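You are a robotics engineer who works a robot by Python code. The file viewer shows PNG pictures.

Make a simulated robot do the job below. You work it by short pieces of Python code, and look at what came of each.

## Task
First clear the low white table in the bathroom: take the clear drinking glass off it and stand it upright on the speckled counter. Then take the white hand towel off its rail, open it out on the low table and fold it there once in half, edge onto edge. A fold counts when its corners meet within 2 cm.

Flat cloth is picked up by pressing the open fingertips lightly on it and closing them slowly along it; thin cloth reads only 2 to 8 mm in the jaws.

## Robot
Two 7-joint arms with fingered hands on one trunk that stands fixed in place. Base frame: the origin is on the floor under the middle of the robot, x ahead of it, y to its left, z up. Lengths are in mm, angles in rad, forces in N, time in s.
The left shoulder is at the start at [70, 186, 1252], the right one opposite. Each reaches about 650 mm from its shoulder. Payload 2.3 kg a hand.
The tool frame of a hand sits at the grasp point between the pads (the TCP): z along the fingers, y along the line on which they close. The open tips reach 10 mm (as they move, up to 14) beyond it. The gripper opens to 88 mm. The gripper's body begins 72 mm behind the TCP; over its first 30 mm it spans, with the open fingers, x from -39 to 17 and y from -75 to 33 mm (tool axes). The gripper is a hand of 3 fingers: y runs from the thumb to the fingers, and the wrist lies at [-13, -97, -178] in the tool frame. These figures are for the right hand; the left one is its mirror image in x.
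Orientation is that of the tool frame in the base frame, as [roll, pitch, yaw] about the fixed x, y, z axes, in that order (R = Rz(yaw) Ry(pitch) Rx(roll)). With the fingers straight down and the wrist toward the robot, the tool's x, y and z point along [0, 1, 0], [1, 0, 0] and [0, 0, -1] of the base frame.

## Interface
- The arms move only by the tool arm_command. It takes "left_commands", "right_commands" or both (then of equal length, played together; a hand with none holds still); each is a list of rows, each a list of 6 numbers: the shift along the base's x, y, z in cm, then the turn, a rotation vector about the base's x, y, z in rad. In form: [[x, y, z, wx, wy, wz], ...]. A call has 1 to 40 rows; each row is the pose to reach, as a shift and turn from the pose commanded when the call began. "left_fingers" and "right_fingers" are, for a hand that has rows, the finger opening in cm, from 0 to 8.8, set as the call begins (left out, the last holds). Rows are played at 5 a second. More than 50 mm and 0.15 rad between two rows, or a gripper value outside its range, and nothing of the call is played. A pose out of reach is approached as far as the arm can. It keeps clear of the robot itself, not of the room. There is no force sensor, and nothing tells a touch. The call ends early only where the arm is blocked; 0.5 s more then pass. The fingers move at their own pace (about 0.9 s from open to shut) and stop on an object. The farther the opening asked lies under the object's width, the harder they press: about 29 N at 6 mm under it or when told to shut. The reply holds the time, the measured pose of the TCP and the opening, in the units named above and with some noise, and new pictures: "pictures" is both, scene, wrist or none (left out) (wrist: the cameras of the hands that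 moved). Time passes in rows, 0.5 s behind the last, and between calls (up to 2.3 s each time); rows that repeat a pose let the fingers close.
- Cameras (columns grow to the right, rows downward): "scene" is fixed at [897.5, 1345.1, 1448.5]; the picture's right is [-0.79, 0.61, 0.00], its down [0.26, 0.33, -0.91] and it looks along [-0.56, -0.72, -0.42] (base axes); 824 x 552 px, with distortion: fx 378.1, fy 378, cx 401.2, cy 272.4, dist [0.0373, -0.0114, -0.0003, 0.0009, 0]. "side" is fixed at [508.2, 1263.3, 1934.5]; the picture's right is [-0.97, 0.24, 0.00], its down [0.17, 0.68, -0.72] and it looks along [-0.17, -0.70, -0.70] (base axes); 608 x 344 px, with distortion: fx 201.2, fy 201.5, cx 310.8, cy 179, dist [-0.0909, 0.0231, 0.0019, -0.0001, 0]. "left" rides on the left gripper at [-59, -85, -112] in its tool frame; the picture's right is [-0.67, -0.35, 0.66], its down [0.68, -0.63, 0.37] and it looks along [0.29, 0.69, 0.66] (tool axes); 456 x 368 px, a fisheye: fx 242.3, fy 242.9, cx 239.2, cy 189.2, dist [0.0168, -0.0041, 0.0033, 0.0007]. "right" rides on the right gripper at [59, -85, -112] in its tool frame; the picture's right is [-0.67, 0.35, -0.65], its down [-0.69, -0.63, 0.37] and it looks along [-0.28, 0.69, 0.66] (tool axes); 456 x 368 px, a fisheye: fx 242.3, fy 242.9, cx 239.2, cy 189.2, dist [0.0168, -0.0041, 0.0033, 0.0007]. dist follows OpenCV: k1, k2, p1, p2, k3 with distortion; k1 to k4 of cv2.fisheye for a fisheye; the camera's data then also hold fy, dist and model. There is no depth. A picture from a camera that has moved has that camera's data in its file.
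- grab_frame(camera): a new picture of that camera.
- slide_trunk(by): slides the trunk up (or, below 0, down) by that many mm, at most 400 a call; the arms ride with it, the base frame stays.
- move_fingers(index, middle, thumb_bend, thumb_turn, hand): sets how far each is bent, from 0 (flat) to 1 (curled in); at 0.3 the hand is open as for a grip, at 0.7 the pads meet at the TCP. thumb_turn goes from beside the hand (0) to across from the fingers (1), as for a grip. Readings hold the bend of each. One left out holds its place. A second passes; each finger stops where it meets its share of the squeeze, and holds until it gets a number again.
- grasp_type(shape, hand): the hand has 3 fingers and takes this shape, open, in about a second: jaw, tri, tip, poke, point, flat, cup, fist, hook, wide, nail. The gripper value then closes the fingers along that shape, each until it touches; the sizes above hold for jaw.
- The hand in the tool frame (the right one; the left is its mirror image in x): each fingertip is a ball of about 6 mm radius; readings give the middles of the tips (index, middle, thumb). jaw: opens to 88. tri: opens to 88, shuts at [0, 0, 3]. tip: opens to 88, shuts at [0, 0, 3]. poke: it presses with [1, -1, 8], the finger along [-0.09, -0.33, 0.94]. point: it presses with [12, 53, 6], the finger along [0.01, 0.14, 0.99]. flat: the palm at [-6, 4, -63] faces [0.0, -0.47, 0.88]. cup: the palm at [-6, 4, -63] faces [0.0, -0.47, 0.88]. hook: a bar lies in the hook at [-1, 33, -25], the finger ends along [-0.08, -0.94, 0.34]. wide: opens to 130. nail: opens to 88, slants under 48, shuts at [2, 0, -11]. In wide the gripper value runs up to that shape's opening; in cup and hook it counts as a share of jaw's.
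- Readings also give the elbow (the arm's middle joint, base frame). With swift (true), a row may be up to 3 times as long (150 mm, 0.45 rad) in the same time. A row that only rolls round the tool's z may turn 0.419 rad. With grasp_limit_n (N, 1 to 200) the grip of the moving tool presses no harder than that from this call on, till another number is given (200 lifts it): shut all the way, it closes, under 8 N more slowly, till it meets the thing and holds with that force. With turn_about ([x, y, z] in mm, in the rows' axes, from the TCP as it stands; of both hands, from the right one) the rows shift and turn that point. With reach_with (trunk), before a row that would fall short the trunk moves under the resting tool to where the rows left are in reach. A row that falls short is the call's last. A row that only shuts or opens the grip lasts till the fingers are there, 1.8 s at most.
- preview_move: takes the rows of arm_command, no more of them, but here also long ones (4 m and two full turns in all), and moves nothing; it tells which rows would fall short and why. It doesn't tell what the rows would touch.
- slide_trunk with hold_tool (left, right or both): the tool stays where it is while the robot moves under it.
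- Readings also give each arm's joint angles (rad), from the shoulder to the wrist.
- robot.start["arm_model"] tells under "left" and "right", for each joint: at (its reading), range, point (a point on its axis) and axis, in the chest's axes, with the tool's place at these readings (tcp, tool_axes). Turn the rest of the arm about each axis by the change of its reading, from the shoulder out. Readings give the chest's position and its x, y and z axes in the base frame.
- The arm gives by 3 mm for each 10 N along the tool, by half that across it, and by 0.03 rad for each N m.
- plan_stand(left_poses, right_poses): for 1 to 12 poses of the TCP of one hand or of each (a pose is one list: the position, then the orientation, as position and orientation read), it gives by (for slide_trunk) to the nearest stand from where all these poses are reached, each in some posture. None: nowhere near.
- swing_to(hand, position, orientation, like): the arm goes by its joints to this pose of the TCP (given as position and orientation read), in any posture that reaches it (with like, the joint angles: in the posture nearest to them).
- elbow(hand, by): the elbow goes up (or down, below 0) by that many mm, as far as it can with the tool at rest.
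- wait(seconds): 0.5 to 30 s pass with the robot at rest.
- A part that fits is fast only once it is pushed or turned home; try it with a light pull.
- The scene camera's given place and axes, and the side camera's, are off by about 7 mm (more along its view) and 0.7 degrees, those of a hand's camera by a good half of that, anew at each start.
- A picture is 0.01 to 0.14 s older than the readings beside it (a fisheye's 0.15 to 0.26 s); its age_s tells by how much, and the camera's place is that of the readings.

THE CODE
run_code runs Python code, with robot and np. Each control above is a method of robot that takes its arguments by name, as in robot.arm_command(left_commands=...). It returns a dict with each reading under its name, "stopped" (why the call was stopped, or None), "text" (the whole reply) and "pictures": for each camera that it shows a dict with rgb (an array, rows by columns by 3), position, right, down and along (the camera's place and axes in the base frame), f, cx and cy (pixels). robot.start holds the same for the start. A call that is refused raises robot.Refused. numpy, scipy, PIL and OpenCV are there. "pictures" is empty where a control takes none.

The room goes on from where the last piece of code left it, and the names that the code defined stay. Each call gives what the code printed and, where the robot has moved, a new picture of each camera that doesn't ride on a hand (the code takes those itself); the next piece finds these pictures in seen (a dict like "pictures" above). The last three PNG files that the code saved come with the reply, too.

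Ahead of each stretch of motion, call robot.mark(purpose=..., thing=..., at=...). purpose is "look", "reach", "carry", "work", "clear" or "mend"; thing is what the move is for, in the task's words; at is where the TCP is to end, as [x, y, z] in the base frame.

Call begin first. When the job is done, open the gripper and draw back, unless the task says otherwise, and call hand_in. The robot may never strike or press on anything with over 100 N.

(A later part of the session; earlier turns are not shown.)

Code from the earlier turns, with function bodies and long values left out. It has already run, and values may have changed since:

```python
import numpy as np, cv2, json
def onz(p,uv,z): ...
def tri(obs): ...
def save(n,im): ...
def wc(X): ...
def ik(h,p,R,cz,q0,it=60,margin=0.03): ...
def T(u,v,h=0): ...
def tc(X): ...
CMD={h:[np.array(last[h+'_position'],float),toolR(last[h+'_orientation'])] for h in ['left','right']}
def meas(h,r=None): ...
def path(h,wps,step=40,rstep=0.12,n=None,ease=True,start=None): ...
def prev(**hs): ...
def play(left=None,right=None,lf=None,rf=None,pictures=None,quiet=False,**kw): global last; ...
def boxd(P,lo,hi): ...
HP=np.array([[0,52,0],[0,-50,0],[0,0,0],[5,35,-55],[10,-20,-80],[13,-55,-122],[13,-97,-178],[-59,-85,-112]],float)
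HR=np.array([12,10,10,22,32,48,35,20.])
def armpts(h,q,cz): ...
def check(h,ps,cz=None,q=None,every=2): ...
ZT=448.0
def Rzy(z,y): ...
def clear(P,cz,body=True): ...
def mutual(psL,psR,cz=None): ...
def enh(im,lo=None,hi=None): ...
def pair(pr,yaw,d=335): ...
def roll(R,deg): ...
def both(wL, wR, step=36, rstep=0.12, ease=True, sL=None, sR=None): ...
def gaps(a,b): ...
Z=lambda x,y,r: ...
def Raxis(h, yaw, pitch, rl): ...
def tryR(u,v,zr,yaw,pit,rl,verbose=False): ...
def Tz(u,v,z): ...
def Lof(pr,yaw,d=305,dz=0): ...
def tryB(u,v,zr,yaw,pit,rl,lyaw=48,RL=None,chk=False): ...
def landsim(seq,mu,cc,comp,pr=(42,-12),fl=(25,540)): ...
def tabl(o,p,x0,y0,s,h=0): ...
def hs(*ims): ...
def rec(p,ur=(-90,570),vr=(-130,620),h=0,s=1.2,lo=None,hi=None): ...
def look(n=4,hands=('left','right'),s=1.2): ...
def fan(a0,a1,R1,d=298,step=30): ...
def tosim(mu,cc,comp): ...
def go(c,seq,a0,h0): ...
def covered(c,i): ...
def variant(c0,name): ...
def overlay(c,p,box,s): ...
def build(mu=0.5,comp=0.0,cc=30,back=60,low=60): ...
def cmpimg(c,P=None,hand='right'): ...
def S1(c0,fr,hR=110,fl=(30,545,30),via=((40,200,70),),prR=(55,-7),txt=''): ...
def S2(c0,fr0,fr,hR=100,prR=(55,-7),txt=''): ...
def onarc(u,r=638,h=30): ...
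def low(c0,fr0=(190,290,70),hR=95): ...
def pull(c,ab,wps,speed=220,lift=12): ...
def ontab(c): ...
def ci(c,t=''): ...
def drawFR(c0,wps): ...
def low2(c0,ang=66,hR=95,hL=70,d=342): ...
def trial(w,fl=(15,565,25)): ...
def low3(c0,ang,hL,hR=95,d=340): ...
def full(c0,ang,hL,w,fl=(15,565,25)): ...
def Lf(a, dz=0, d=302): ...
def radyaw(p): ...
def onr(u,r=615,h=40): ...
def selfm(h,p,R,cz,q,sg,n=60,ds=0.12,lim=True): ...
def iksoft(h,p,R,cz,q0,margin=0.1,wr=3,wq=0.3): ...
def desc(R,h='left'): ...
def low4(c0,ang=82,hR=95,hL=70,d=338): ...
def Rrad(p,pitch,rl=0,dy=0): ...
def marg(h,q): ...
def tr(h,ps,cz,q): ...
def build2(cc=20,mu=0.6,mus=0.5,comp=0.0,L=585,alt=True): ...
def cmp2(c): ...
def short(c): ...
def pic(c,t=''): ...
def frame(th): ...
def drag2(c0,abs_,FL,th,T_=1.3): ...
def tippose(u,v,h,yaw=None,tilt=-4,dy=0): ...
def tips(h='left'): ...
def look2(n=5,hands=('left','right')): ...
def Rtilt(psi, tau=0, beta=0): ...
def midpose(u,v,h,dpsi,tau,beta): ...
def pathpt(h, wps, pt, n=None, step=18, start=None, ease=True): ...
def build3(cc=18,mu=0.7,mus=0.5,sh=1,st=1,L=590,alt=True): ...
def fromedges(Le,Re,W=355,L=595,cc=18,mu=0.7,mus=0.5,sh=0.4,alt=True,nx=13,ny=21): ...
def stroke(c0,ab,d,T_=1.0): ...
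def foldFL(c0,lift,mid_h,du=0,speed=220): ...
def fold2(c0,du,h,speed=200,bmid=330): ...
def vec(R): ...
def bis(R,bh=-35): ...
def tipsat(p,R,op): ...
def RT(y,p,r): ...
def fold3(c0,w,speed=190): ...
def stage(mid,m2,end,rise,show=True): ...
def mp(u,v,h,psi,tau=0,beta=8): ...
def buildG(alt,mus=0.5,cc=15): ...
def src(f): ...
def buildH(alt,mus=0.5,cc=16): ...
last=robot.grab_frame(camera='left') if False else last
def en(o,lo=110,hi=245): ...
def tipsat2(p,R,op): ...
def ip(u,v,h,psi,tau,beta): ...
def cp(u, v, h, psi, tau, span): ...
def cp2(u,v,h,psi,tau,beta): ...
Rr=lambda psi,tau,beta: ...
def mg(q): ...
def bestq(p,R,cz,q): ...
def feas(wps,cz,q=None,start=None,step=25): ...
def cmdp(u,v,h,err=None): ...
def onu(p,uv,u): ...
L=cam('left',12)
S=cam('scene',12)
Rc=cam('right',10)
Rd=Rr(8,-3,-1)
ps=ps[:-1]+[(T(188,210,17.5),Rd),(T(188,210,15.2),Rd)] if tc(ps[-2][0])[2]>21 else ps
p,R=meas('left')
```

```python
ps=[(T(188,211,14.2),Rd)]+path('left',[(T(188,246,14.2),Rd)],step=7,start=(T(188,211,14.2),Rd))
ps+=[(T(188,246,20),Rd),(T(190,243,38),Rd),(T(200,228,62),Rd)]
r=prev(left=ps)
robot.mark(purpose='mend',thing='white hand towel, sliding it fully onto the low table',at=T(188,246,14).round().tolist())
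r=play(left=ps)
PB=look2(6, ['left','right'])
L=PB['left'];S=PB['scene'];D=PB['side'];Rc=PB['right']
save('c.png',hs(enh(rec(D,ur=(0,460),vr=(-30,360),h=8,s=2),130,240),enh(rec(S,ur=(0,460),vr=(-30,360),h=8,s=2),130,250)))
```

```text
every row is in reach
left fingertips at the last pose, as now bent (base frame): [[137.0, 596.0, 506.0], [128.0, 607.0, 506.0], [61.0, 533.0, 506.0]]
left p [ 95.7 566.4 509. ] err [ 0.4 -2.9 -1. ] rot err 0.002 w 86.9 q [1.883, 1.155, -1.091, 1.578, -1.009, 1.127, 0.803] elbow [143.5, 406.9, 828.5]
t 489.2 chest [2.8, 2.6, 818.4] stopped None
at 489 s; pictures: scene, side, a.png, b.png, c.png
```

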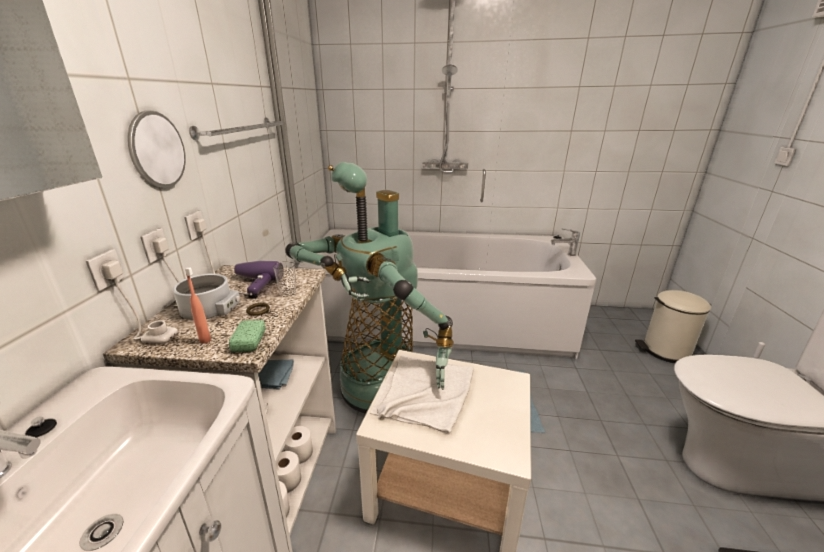

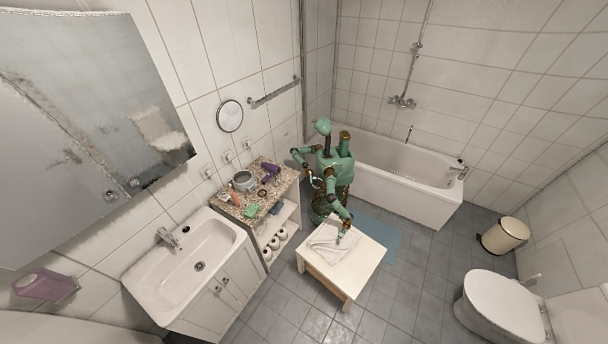

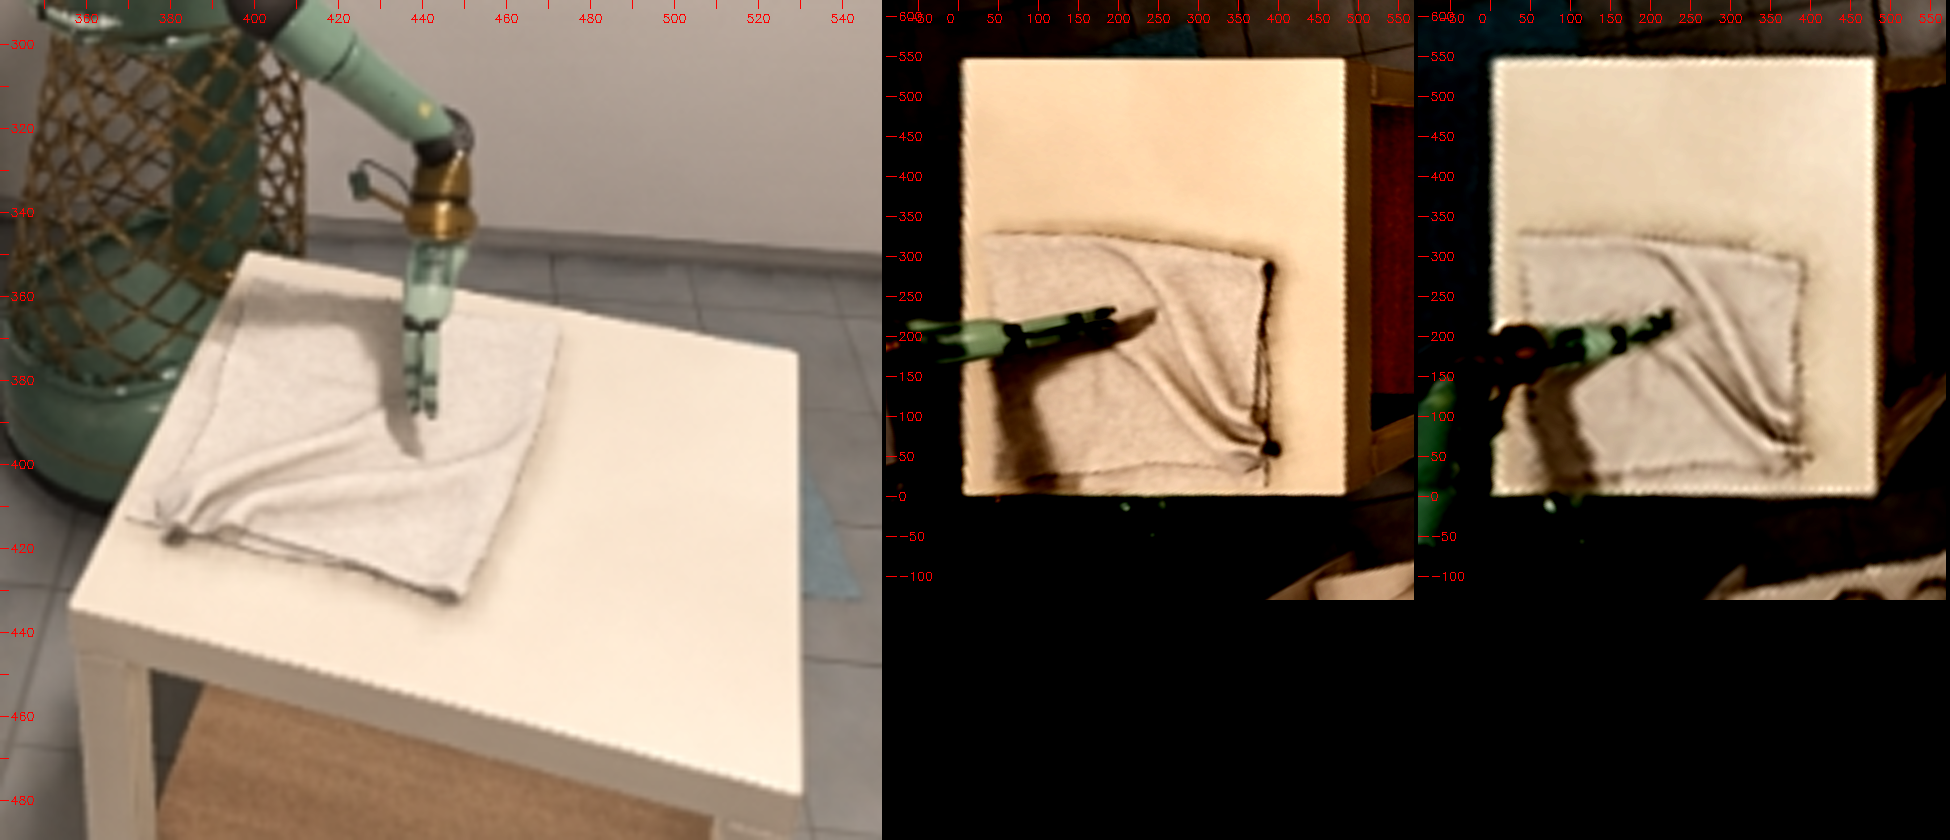

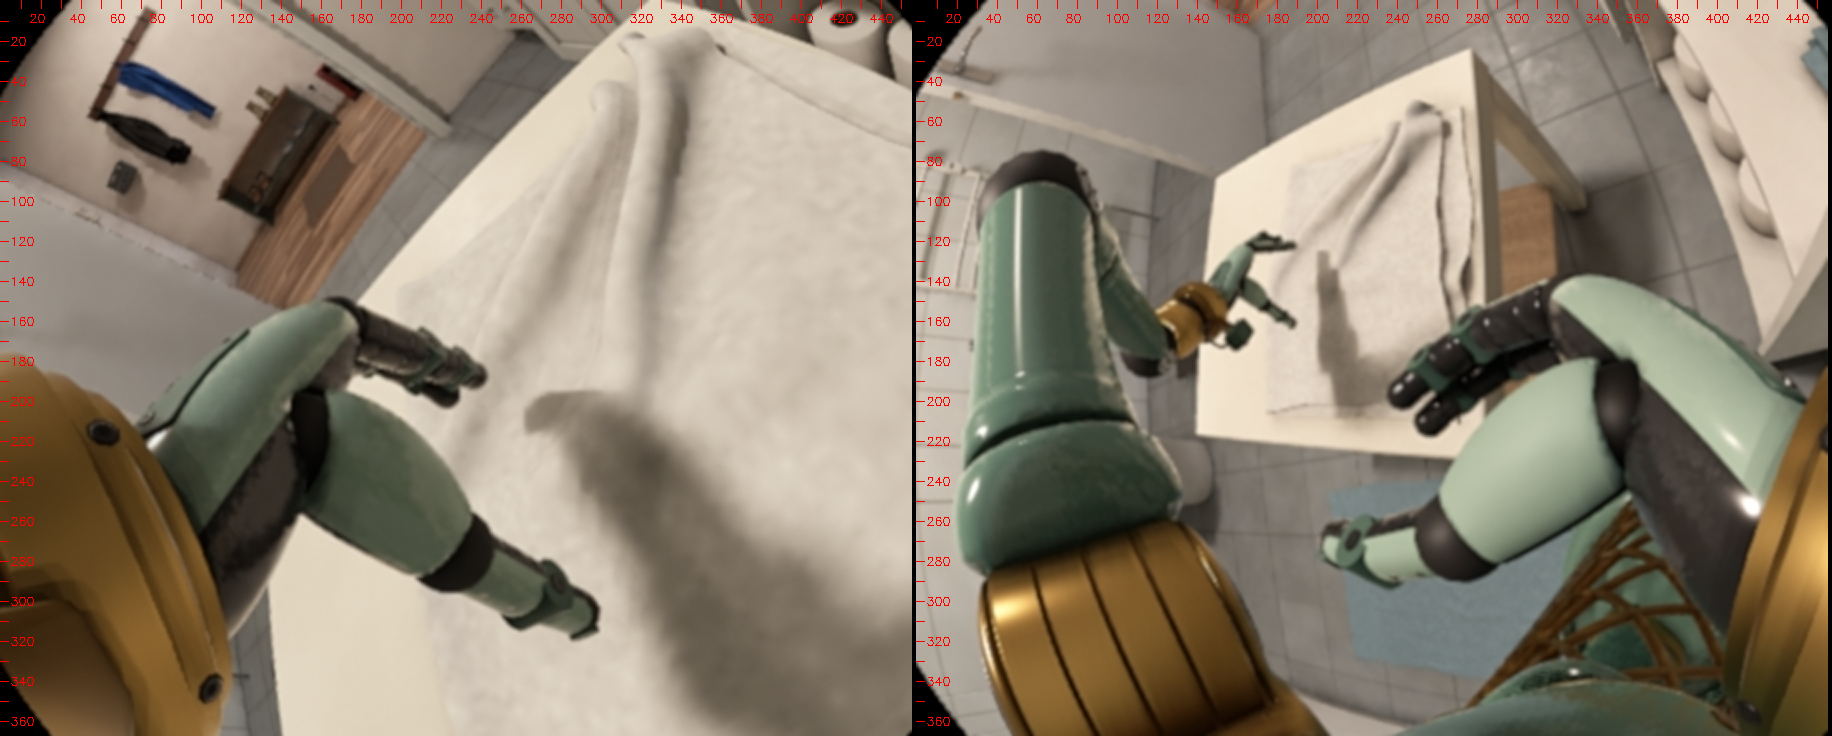

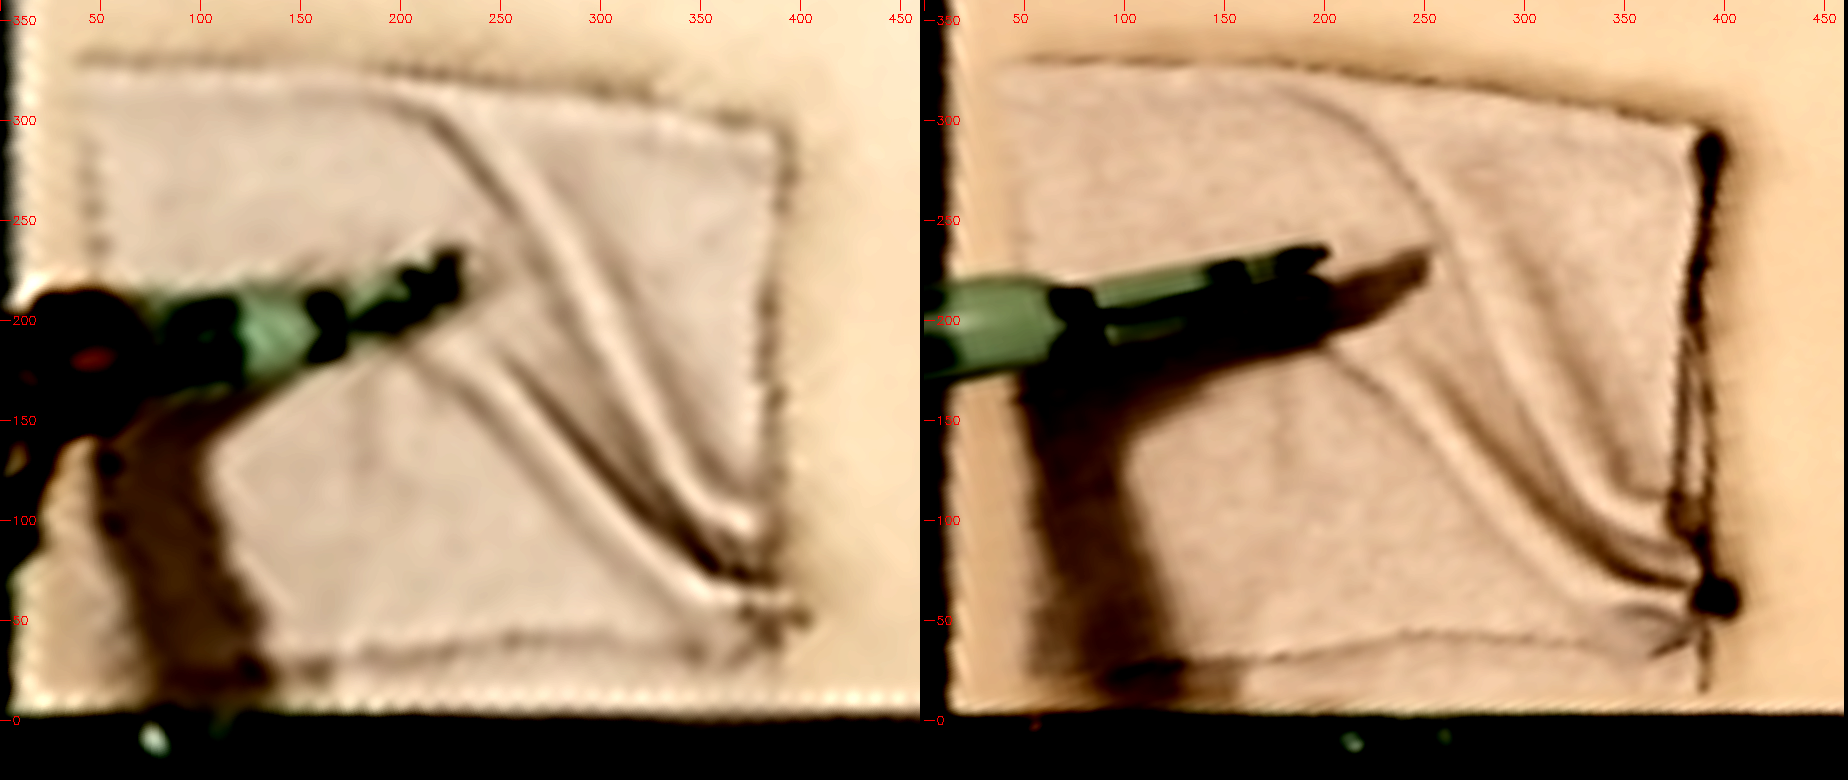

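```python
def thpose(u,v,h,psi,tau,beta,pt=np.array([0,-7,3.])):
    R=Rr(psi,tau,beta); return (T(u,v,h)-R@pt,R)
seeds=[[1.5,1.2,0.4,1.5,-2.0,-0.5,2.4],[0.8,1.2,1.4,1.9,-2.5,-1.5,2.7],[2.3,1.5,-0.3,1.8,-1.5,-1.2,1.5]]
def best(p,R,cz):
    o=[]
    for s in seeds:
        qq,e,a=ik('left',p,R,cz,s,it=150,margin=0.12)
        X,r_,_,_=armpts('left',qq,cz); c=clear(X,cz)-r_
        o.append((e+200*a,qq.round(1).tolist(),int(c[3:].min())))
    o.sort(key=lambda x:x[0]); return round(o[0][0]),o[0][1],o[0][2]
for u,v in ((371,42),(300,50),(220,48),(150,38),(90,32)):
  for psi,tau,beta in [(75,5,-20),(70,0,-10),(55,0,-15),(55,0,0),(70,-10,0),(45,0,10)]:
    p,R=thpose(u,v,12,psi,tau,beta)
    print(u,(psi,tau,beta),[best(p,R,cz) for cz in (818,870)])
```

```text
371 (75, 5, -20) [(0, [1.4, 0.7, 0.5, 1.0, -1.9, -1.2, 2.6], 52), (0, [0.8, 0.6, 1.5, 0.4, -2.4, -1.2, 2.3], 52)]
371 (70, 0, -10) [(0, [1.0, 1.0, 1.5, 1.0, -2.4, -1.3, 2.2], 54), (0, [1.1, 0.7, 0.5, 0.6, -1.5, -0.9, 2.2], 54)]
371 (55, 0, -15) [(0, [1.5, 0.9, 0.4, 1.3, -2.2, -1.0, 2.6], 56), (0, [1.2, 0.7, 0.4, 0.9, -2.0, -0.8, 2.6], 56)]
371 (55, 0, 0) [(0, [1.6, 1.0, 0.4, 1.2, -1.9, -0.7, 2.2], 48), (0, [1.3, 0.9, 0.5, 0.9, -1.7, -0.6, 2.1], 48)]
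371 (70, -10, 0) [(0, [1.1, 0.9, 1.6, 0.6, -2.1, -1.3, 1.7], 47), (20, [1.1, 0.7, 0.8, 0.3, -1.4, -1.0, 1.7], 51)]
371 (45, 0, 10) [(0, [1.0, 1.2, 1.5, 1.0, -2.0, -0.9, 1.5], 39), (0, [1.2, 0.9, 0.6, 0.7, -1.3, -0.5, 1.4], 39)]
300 (75, 5, -20) [(0, [1.4, 1.0, 0.7, 1.5, -2.2, -1.4, 2.9], 52), (0, [1.1, 0.9, 0.8, 1.2, -2.3, -1.3, 2.9], 52)]
300 (70, 0, -10) [(0, [1.7, 0.9, 0.1, 1.6, -2.0, -1.0, 2.8], 54), (0, [1.4, 0.9, 0.5, 1.3, -2.0, -1.0, 2.8], 54)]
300 (55, 0, -15) [(0, [0.9, 1.3, 1.4, 1.7, -2.7, -1.4, 2.5], 56), (0, [0.8, 1.1, 1.4, 1.4, -2.7, -1.3, 2.6], 56)]
300 (55, 0, 0) [(0, [1.9, 1.0, -0.0, 1.6, -2.2, -0.7, 2.7], 48), (0, [1.5, 1.0, 0.4, 1.4, -2.3, -0.7, 2.7], 48)]
300 (70, -10, 0) [(0, [1.7, 1.0, 0.4, 1.3, -1.7, -1.0, 2.3], 47), (0, [0.9, 1.1, 1.5, 1.1, -2.1, -1.2, 2.1], 47)]
300 (45, 0, 10) [(0, [0.9, 1.5, 1.5, 1.6, -2.2, -0.9, 1.9], 39), (0, [1.5, 1.2, 0.4, 1.3, -2.2, -0.5, 2.3], 39)]
220 (75, 5, -20) [(0, [0.5, 1.2, 1.8, 1.9, -2.7, -1.9, 2.9], 52), (0, [0.4, 1.1, 1.7, 1.6, -2.7, -1.7, 2.9], 52)]
220 (70, 0, -10) [(0, [1.4, 1.3, 0.7, 2.0, -2.4, -1.5, 2.9], 54), (0, [0.7, 1.2, 1.4, 1.7, -2.5, -1.5, 2.8], 54)]
220 (55, 0, -15) [(0, [1.4, 1.3, 0.7, 2.0, -2.7, -1.5, 2.9], 56), (3, [0.9, 1.2, 1.1, 1.8, -2.7, -1.5, 2.9], 57)]
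220 (55, 0, 0) [(0, [0.8, 1.6, 1.4, 2.0, -2.6, -1.3, 2.5], 48), (0, [0.7, 1.4, 1.3, 1.8, -2.7, -1.2, 2.7], 48)]
220 (70, -10, 0) [(0, [1.8, 1.3, 0.3, 1.8, -2.1, -1.2, 2.6], 47), (0, [0.8, 1.3, 1.4, 1.6, -2.3, -1.3, 2.5], 47)]
220 (45, 0, 10) [(0, [0.8, 1.7, 1.4, 2.0, -2.5, -0.9, 2.2], 39), (0, [0.7, 1.5, 1.3, 1.8, -2.6, -0.8, 2.4], 39)]
150 (75, 5, -20) [(38, [-0.1, 1.3, 2.3, 2.1, -2.7, -1.9, 2.9], 53), (31, [0.2, 1.1, 2.0, 1.8, -2.7, -1.9, 2.9], 56)]
150 (70, 0, -10) [(0, [-0.1, 1.3, 2.2, 2.2, -2.7, -1.8, 2.9], 54), (5, [0.1, 1.2, 2.0, 2.0, -2.7, -1.7, 2.9], 54)]
150 (55, 0, -15) [(24, [0.7, 1.3, 1.3, 2.2, -2.7, -1.8, 2.9], 59), (32, [0.6, 1.2, 1.4, 2.0, -2.7, -1.7, 2.9], 58)]
150 (55, 0, 0) [(6, [2.1, 1.5, -0.2, 2.3, -2.7, -1.4, 2.9], 48), (16, [0.8, 1.4, 1.1, 2.0, -2.7, -1.3, 2.9], 48)]
150 (70, -10, 0) [(0, [0.8, 1.5, 1.4, 2.1, -2.4, -1.5, 2.7], 47), (0, [1.1, 1.3, 0.9, 1.9, -2.4, -1.3, 2.9], 48)]
150 (45, 0, 10) [(4, [1.7, 2.0, 0.6, 2.3, -2.7, -1.2, 2.2], 40), (18, [2.3, 1.7, -0.3, 2.0, -2.7, -1.0, 2.5], 40)]
90 (75, 5, -20) [(73, [2.7, 1.9, -0.6, 2.3, -2.7, -1.9, 2.9], 52), (67, [-0.1, 1.1, 2.1, 2.0, -2.7, -1.9, 2.9], 53)]
90 (70, 0, -10) [(29, [2.7, 1.9, -0.6, 2.4, -2.7, -1.9, 2.9], 54), (35, [-0.1, 1.1, 2.1, 2.1, -2.7, -1.8, 2.9], 56)]
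90 (55, 0, -15) [(55, [0.3, 1.3, 1.6, 2.4, -2.7, -1.9, 2.9], 57), (60, [0.3, 1.1, 1.6, 2.1, -2.7, -1.9, 2.9], 59)]
90 (55, 0, 0) [(36, [0.4, 1.5, 1.6, 2.4, -2.7, -1.6, 2.9], 45), (43, [0.4, 1.3, 1.5, 2.2, -2.7, -1.5, 2.9], 50)]
90 (70, -10, 0) [(0, [2.4, 1.9, -0.3, 2.4, -2.6, -1.8, 2.7], 47), (0, [-0.0, 1.3, 2.0, 2.1, -2.6, -1.6, 2.9], 47)]
90 (45, 0, 10) [(33, [1.8, 2.4, 0.6, 2.4, -2.7, -1.3, 1.7], 42), (46, [1.4, 1.3, 0.4, 2.2, -2.7, -1.1, 2.9], 41)]
at 489 s; pictures: none, as the robot has not moved
```

```python
seeds=[[1.9,1.15,-1.0,1.6,-0.3,1.2,0.3],[1.5,1.2,0.4,1.5,1.0,0.9,-0.6],[0.8,1.2,1.4,1.9,0.5,1.5,-0.4]]
for u,v in ((371,42),(300,50),(220,48),(150,38),(90,32)):
  for psi,tau,beta in [(75,5,-20),(70,0,-10),(55,0,-15),(55,0,0)]:
    p,R=thpose(u,v,12,psi,tau,beta)
    print(u,(psi,tau,beta),[best(p,R,cz) for cz in (818,870)])
wps=[(T(330,60,70),Rr(60,3,-10)),thpose(371,15,25,75,5,-20),thpose(371,42,12,75,5,-20),thpose(300,50,12,75,3,-18),thpose(220,48,12,70,0,-14),thpose(150,38,12,65,0,-8),thpose(90,32,12,60,0,-3)]
ps=path('left',wps,step=24,rstep=0.1); print(len(ps)); r=prev(left=ps); q=check('left',ps,every=3)
```

```text
371 (75, 5, -20) [(0, [1.4, 0.8, 0.6, 1.0, 1.2, 1.2, -0.5], 52), (0, [1.0, 0.6, 0.6, 0.4, 1.4, 1.0, -0.7], 52)]
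371 (70, 0, -10) [(0, [1.0, 1.0, 1.5, 1.0, 0.8, 1.3, -1.0], 54), (0, [1.1, 0.7, 0.6, 0.6, 1.5, 0.9, -0.9], 54)]
371 (55, 0, -15) [(0, [1.6, 0.5, -0.2, 1.3, 1.3, 0.6, -0.4], 56), (0, [1.2, 0.8, 0.5, 0.9, 1.0, 0.9, -0.6], 56)]
371 (55, 0, 0) [(0, [1.0, 1.2, 1.5, 1.2, 0.9, 1.1, -1.2], 48), (0, [1.3, 0.9, 0.6, 0.9, 1.4, 0.6, -1.0], 48)]
300 (75, 5, -20) [(0, [1.6, 0.8, 0.2, 1.5, 1.2, 1.2, -0.1], 52), (0, [1.2, 0.8, 0.5, 1.2, 1.1, 1.2, -0.2], 52)]
300 (70, 0, -10) [(0, [1.7, 0.6, -0.1, 1.6, 1.3, 0.7, -0.2], 54), (0, [1.4, 0.7, 0.2, 1.3, 1.3, 0.8, -0.3], 54)]
300 (55, 0, -15) [(0, [0.9, 1.3, 1.4, 1.7, 0.5, 1.4, -0.7], 56), (0, [0.8, 1.1, 1.4, 1.4, 0.4, 1.3, -0.6], 56)]
300 (55, 0, 0) [(0, [1.8, 1.3, 0.4, 1.6, 0.8, 1.0, -0.7], 48), (0, [1.5, 1.1, 0.5, 1.4, 0.8, 0.8, -0.5], 48)]
220 (75, 5, -20) [(0, [0.8, 1.2, 1.4, 1.9, 0.6, 1.8, -0.2], 52), (0, [1.2, 0.9, 0.6, 1.6, 0.9, 1.4, 0.1], 52)]
220 (70, 0, -10) [(0, [0.8, 1.4, 1.4, 2.0, 0.6, 1.6, -0.4], 54), (0, [0.7, 1.2, 1.4, 1.7, 0.6, 1.5, -0.3], 54)]
220 (55, 0, -15) [(0, [0.8, 1.4, 1.3, 2.0, 0.4, 1.6, -0.4], 56), (0, [1.3, 1.0, 0.4, 1.8, 0.6, 1.3, 0.0], 56)]
220 (55, 0, 0) [(0, [0.8, 1.6, 1.4, 2.0, 0.5, 1.3, -0.6], 48), (0, [0.7, 1.4, 1.3, 1.8, 0.5, 1.2, -0.5], 48)]
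150 (75, 5, -20) [(0, [1.0, 1.1, 1.0, 2.1, 0.7, 1.9, 0.2], 52), (0, [1.1, 0.8, 0.6, 1.9, 0.9, 1.6, 0.4], 52)]
150 (70, 0, -10) [(0, [0.7, 1.4, 1.4, 2.2, 0.6, 1.7, -0.1], 54), (0, [0.6, 1.2, 1.3, 2.0, 0.5, 1.6, -0.0], 54)]
150 (55, 0, -15) [(0, [1.4, 1.1, 0.4, 2.3, 0.5, 1.7, 0.2], 56), (0, [1.1, 0.9, 0.5, 2.0, 0.5, 1.6, 0.3], 56)]
150 (55, 0, 0) [(0, [0.7, 1.6, 1.3, 2.3, 0.3, 1.4, -0.3], 48), (0, [0.6, 1.4, 1.3, 2.1, 0.3, 1.3, -0.2], 48)]
90 (75, 5, -20) [(0, [1.1, 0.9, 0.6, 2.3, 0.8, 1.8, 0.7], 52), (0, [0.9, 0.8, 0.7, 2.0, 0.8, 1.7, 0.6], 52)]
90 (70, 0, -10) [(0, [1.3, 1.0, 0.4, 2.4, 0.7, 1.7, 0.5], 54), (0, [1.1, 0.9, 0.5, 2.1, 0.7, 1.5, 0.5], 54)]
90 (55, 0, -15) [(0, [1.1, 0.9, 0.5, 2.4, 0.5, 1.9, 0.5], 56), (0, [0.5, 1.1, 1.2, 2.1, 0.2, 1.9, 0.1], 56)]
90 (55, 0, 0) [(12, [0.4, 1.5, 1.3, 2.4, 0.2, 1.6, -0.1], 38), (0, [1.1, 1.0, 0.4, 2.2, 0.3, 1.4, 0.4], 48)]
28
every row is in reach
left fingertips at the last pose, as now bent (base frame): [[119.0, 397.0, 461.0], [105.0, 399.0, 461.0], [121.0, 300.0, 457.0]]
1 [106. 565. 511.] [1.9, 1.12, -1.07, 1.61, -0.97, 1.08, 0.81] e 0 0.00 elb [151. 401. 834.] clear 52 (1)
4 [171. 540. 516.] [1.98, 0.85, -0.93, 1.89, -0.55, 0.89, 0.75] e 0 0.00 elb [202. 370. 861.] clear 54 (1)
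7 [235. 520. 518.] [1.92, 0.56, -0.72, 1.93, 0.0, 0.65, 0.75] e 0 0.00 elb [251. 320. 867.] clear 53 (1)
10 [294. 506. 518.] [1.74, 0.19, -0.72, 1.74, 0.57, 0.22, 0.83] e 0 0.00 elb [292. 244. 840.] clear 51 (1)
13 [351. 497. 487.] [1.1, -0.13, -1.39, 1.18, 0.91, -0.58, 1.42] e 0 0.00 elb [273. 179. 710.] clear 22 (1)
16 [318. 511. 465.] [1.01, -0.09, -1.38, 1.18, 0.93, -0.56, 1.48] e 0 0.00 elb [263. 188. 693.] clear -9 (1)
19 [259. 474. 465.] [1.17, -0.24, -1.08, 1.63, 1.08, -0.22, 1.15] e 0 0.00 elb [275. 151. 720.] clear -8 (1)
22 [204. 431. 465.] [1.51, -0.02, -0.54, 2.0, 0.9, 0.4, 0.98] e 0 0.00 elb [298. 193. 785.] clear -5 (1)
25 [153. 384. 464.] [1.52, 0.12, -0.34, 2.29, 0.58, 0.83, 1.2] e 0 0.00 elb [295. 222. 785.] clear -0 (1)
28 [116. 352. 463.] [1.38, 0.17, -0.26, 2.43, 0.46, 1.12, 1.33] e 0 0.00 elb [287. 230. 755.] clear 4 (1)
min clear -10
at 489 s; pictures: scene, side
```

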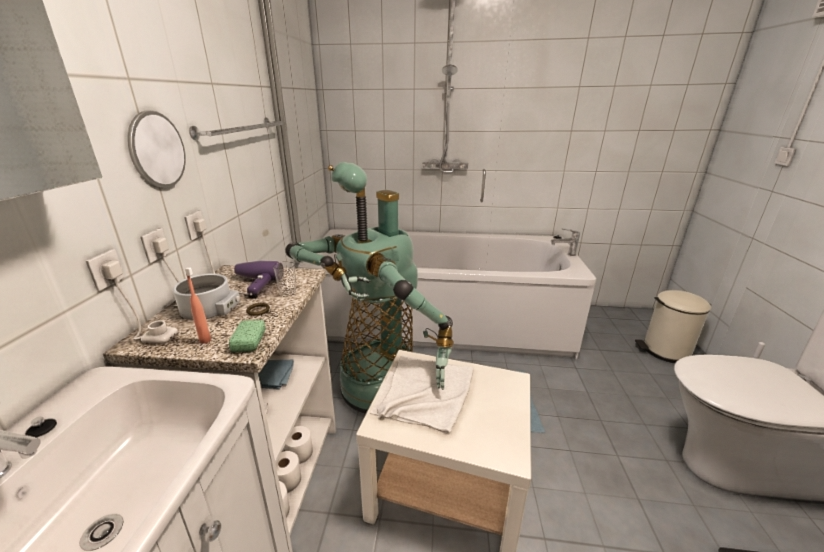

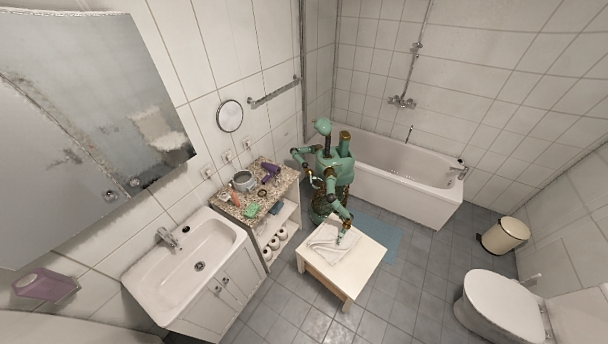

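```python
for u,v,ori in ((371,42,(78,5,-30)),(300,50,(78,3,-30)),(220,48,(75,0,-28)),(150,38,(72,0,-22)),(90,32,(70,0,-18))):
    p,R=thpose(u,v,12,*ori); print(u,ori,[best(p,R,cz) for cz in (818,)])
    hp=p+HP@R.T; w=wc(hp); print('   counter clear',(boxd(w,[0,0,0],[1400,420,850])-HR).min().round(0))
wps=[(T(320,70,75),Rr(58,3,-14)),thpose(366,8,26,78,5,-30),thpose(371,42,12,78,5,-30),thpose(300,50,12,78,3,-30),thpose(220,48,12,75,0,-28),thpose(150,38,12,72,0,-22),thpose(90,32,12,70,0,-18)]
ps=path('left',wps,step=24,rstep=0.1); print(len(ps)); r=prev(left=ps)
q=np.array(last['left_joint angles']); o=[]
for p,R in ps:
    q,e,a=ik('left',p,R,818,q); X,r_,_,_=armpts('left',q,818); o.append(int((clear(X[-2:],818)-r_[-2:]).min()))
print(o, mutual(ps,[tuple(CMD['right'])]*len(ps))); print(HP.round(0).tolist(),HR)
```

```text
371 (78, 5, -30) [(0, [1.2, 0.6, 0.6, 0.7, 1.3, 1.3, -0.6], 44)]
   counter clear 71.0
300 (78, 3, -30) [(0, [1.4, 0.8, 0.5, 1.3, 1.1, 1.5, -0.2], 44)]
   counter clear 90.0
220 (75, 0, -28) [(0, [1.4, 0.9, 0.5, 1.8, 1.0, 1.6, 0.1], 47)]
   counter clear 107.0
150 (72, 0, -22) [(0, [1.0, 1.1, 0.9, 2.1, 0.7, 1.9, 0.1], 52)]
   counter clear 126.0
90 (70, 0, -18) [(0, [1.2, 0.9, 0.6, 2.3, 0.8, 1.8, 0.6], 54)]
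   counter clear 148.0
29
every row is in reach
left fingertips at the last pose, as now bent (base frame): [[111.0, 394.0, 475.0], [96.0, 393.0, 475.0], [128.0, 303.0, 446.0]]
[248, 246, 227, 207, 187, 164, 138, 111, 82, 50, 6, 9, 26, 45, 60, 77, 61, 48, 41, 41, 25, -3, -26, -46, -57, -62, -64, -64, -62] [179, 175, 172, 164, 149, 135, 123, 113, 106, 89, 34, -2, 1, 8, 19, 24, 18, 16, 18, 23, 68, 76, 77, 80, 83, 73, 66, 63, 63]
[[0.0, 52.0, 0.0], [0.0, -50.0, 0.0], [0.0, 0.0, 0.0], [5.0, 35.0, -55.0], [10.0, -20.0, -80.0], [13.0, -55.0, -122.0], [13.0, -97.0, -178.0], [-59.0, -85.0, -112.0]] [12. 10. 10. 22. 32. 48. 35. 20.]
at 489 s; pictures: scene, side
```

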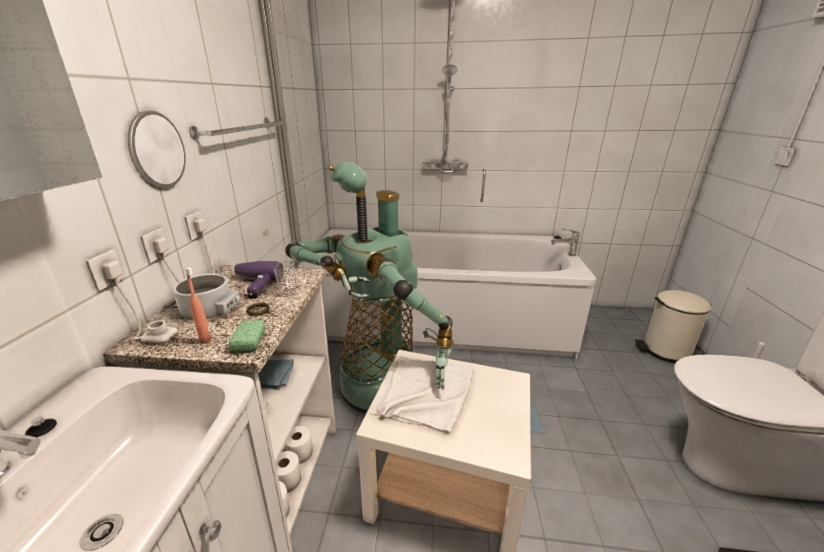

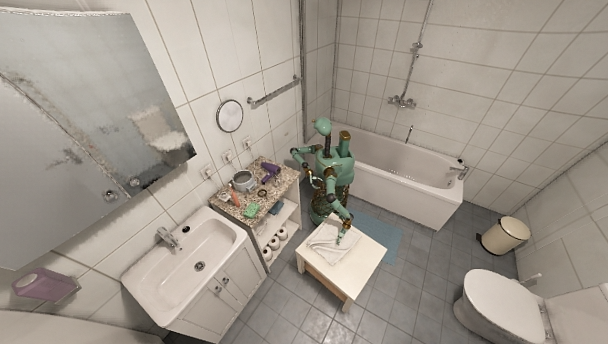

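```python
robot.mark(purpose='reach',thing='white hand towel, front edge of the top layer',at=T(371,42,12).round().tolist())
r=robot.move_fingers(hand='left',thumb_bend=0.68,index=0.33,middle=0.33); last=r
print(r['left_fingertips'],r['text'][-400:])
ps=path('left',[(T(280,120,78),Rr(42,2,-9)),(T(345,45,66),Rr(66,4,-19))],step=30,rstep=0.11)
r=prev(left=ps)
r=play(left=ps)
PB=look2(3, ['left','right'])
p,R=meas('left'); print(tc(CMD['left'][0]).round(1),tc(p).round(1),[tc(x).round(1) for x in tips()],last['left_fingertips'])
```

```text
[[-5.5, 45.5, 2.9], [9.1, 46.8, 2.4], [-5.2, -10.4, 3.4]] dth: 45.6
right_shape: jaw
right_bend: [0.5, 0.5, 0.49, 1.0]
right_fingertips: [[4.1, 28.0, 2.8], [-9.8, 29.2, 3.6], [0.2, -28.5, 3.3]]
right_joint angles: [1.667, 0.099, 1.578, 2.04, -1.396, -0.546, 2.091]
right_elbow: [301.6, -187.0, 838.2]
trunk travel left (down, up): [-376.0, 464.0]
chest position: [2.7, 2.8, 818.4]
chest axes: [[1.0, 0.0, -0.0028], [0.0, 1.0, -0.0038], [0.0028, 0.0038, 1.0]]
every row is in reach
left fingertips at the last pose, as now bent (base frame): [[318.0, 543.0, 524.0], [304.0, 542.0, 524.0], [328.0, 491.0, 506.0]]
left p [319.3 499.6 512.9] err [ 0.6 -1.8 -1.1] rot err 0.007 w 40.8 q [1.724, 0.197, -0.506, 1.59, 1.557, 0.504, -0.065] elbow [292.3, 242.1, 834.4]
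t 494.8 chest [4.3, 1.5, 817.5] stopped None
[345.  45.  66.] [344.5  43.2  64.9] [array([367.7,  80.8,  77.5]), array([354.9,  88.1,  77.4]), array([345.8,  32.9,  58.6])] [[-5.5, 45.5, 2.9], [9.1, 46.8, 2.4], [-5.2, -10.4, 3.4]]
at 495 s; pictures: scene, side, a.png, b.png
```

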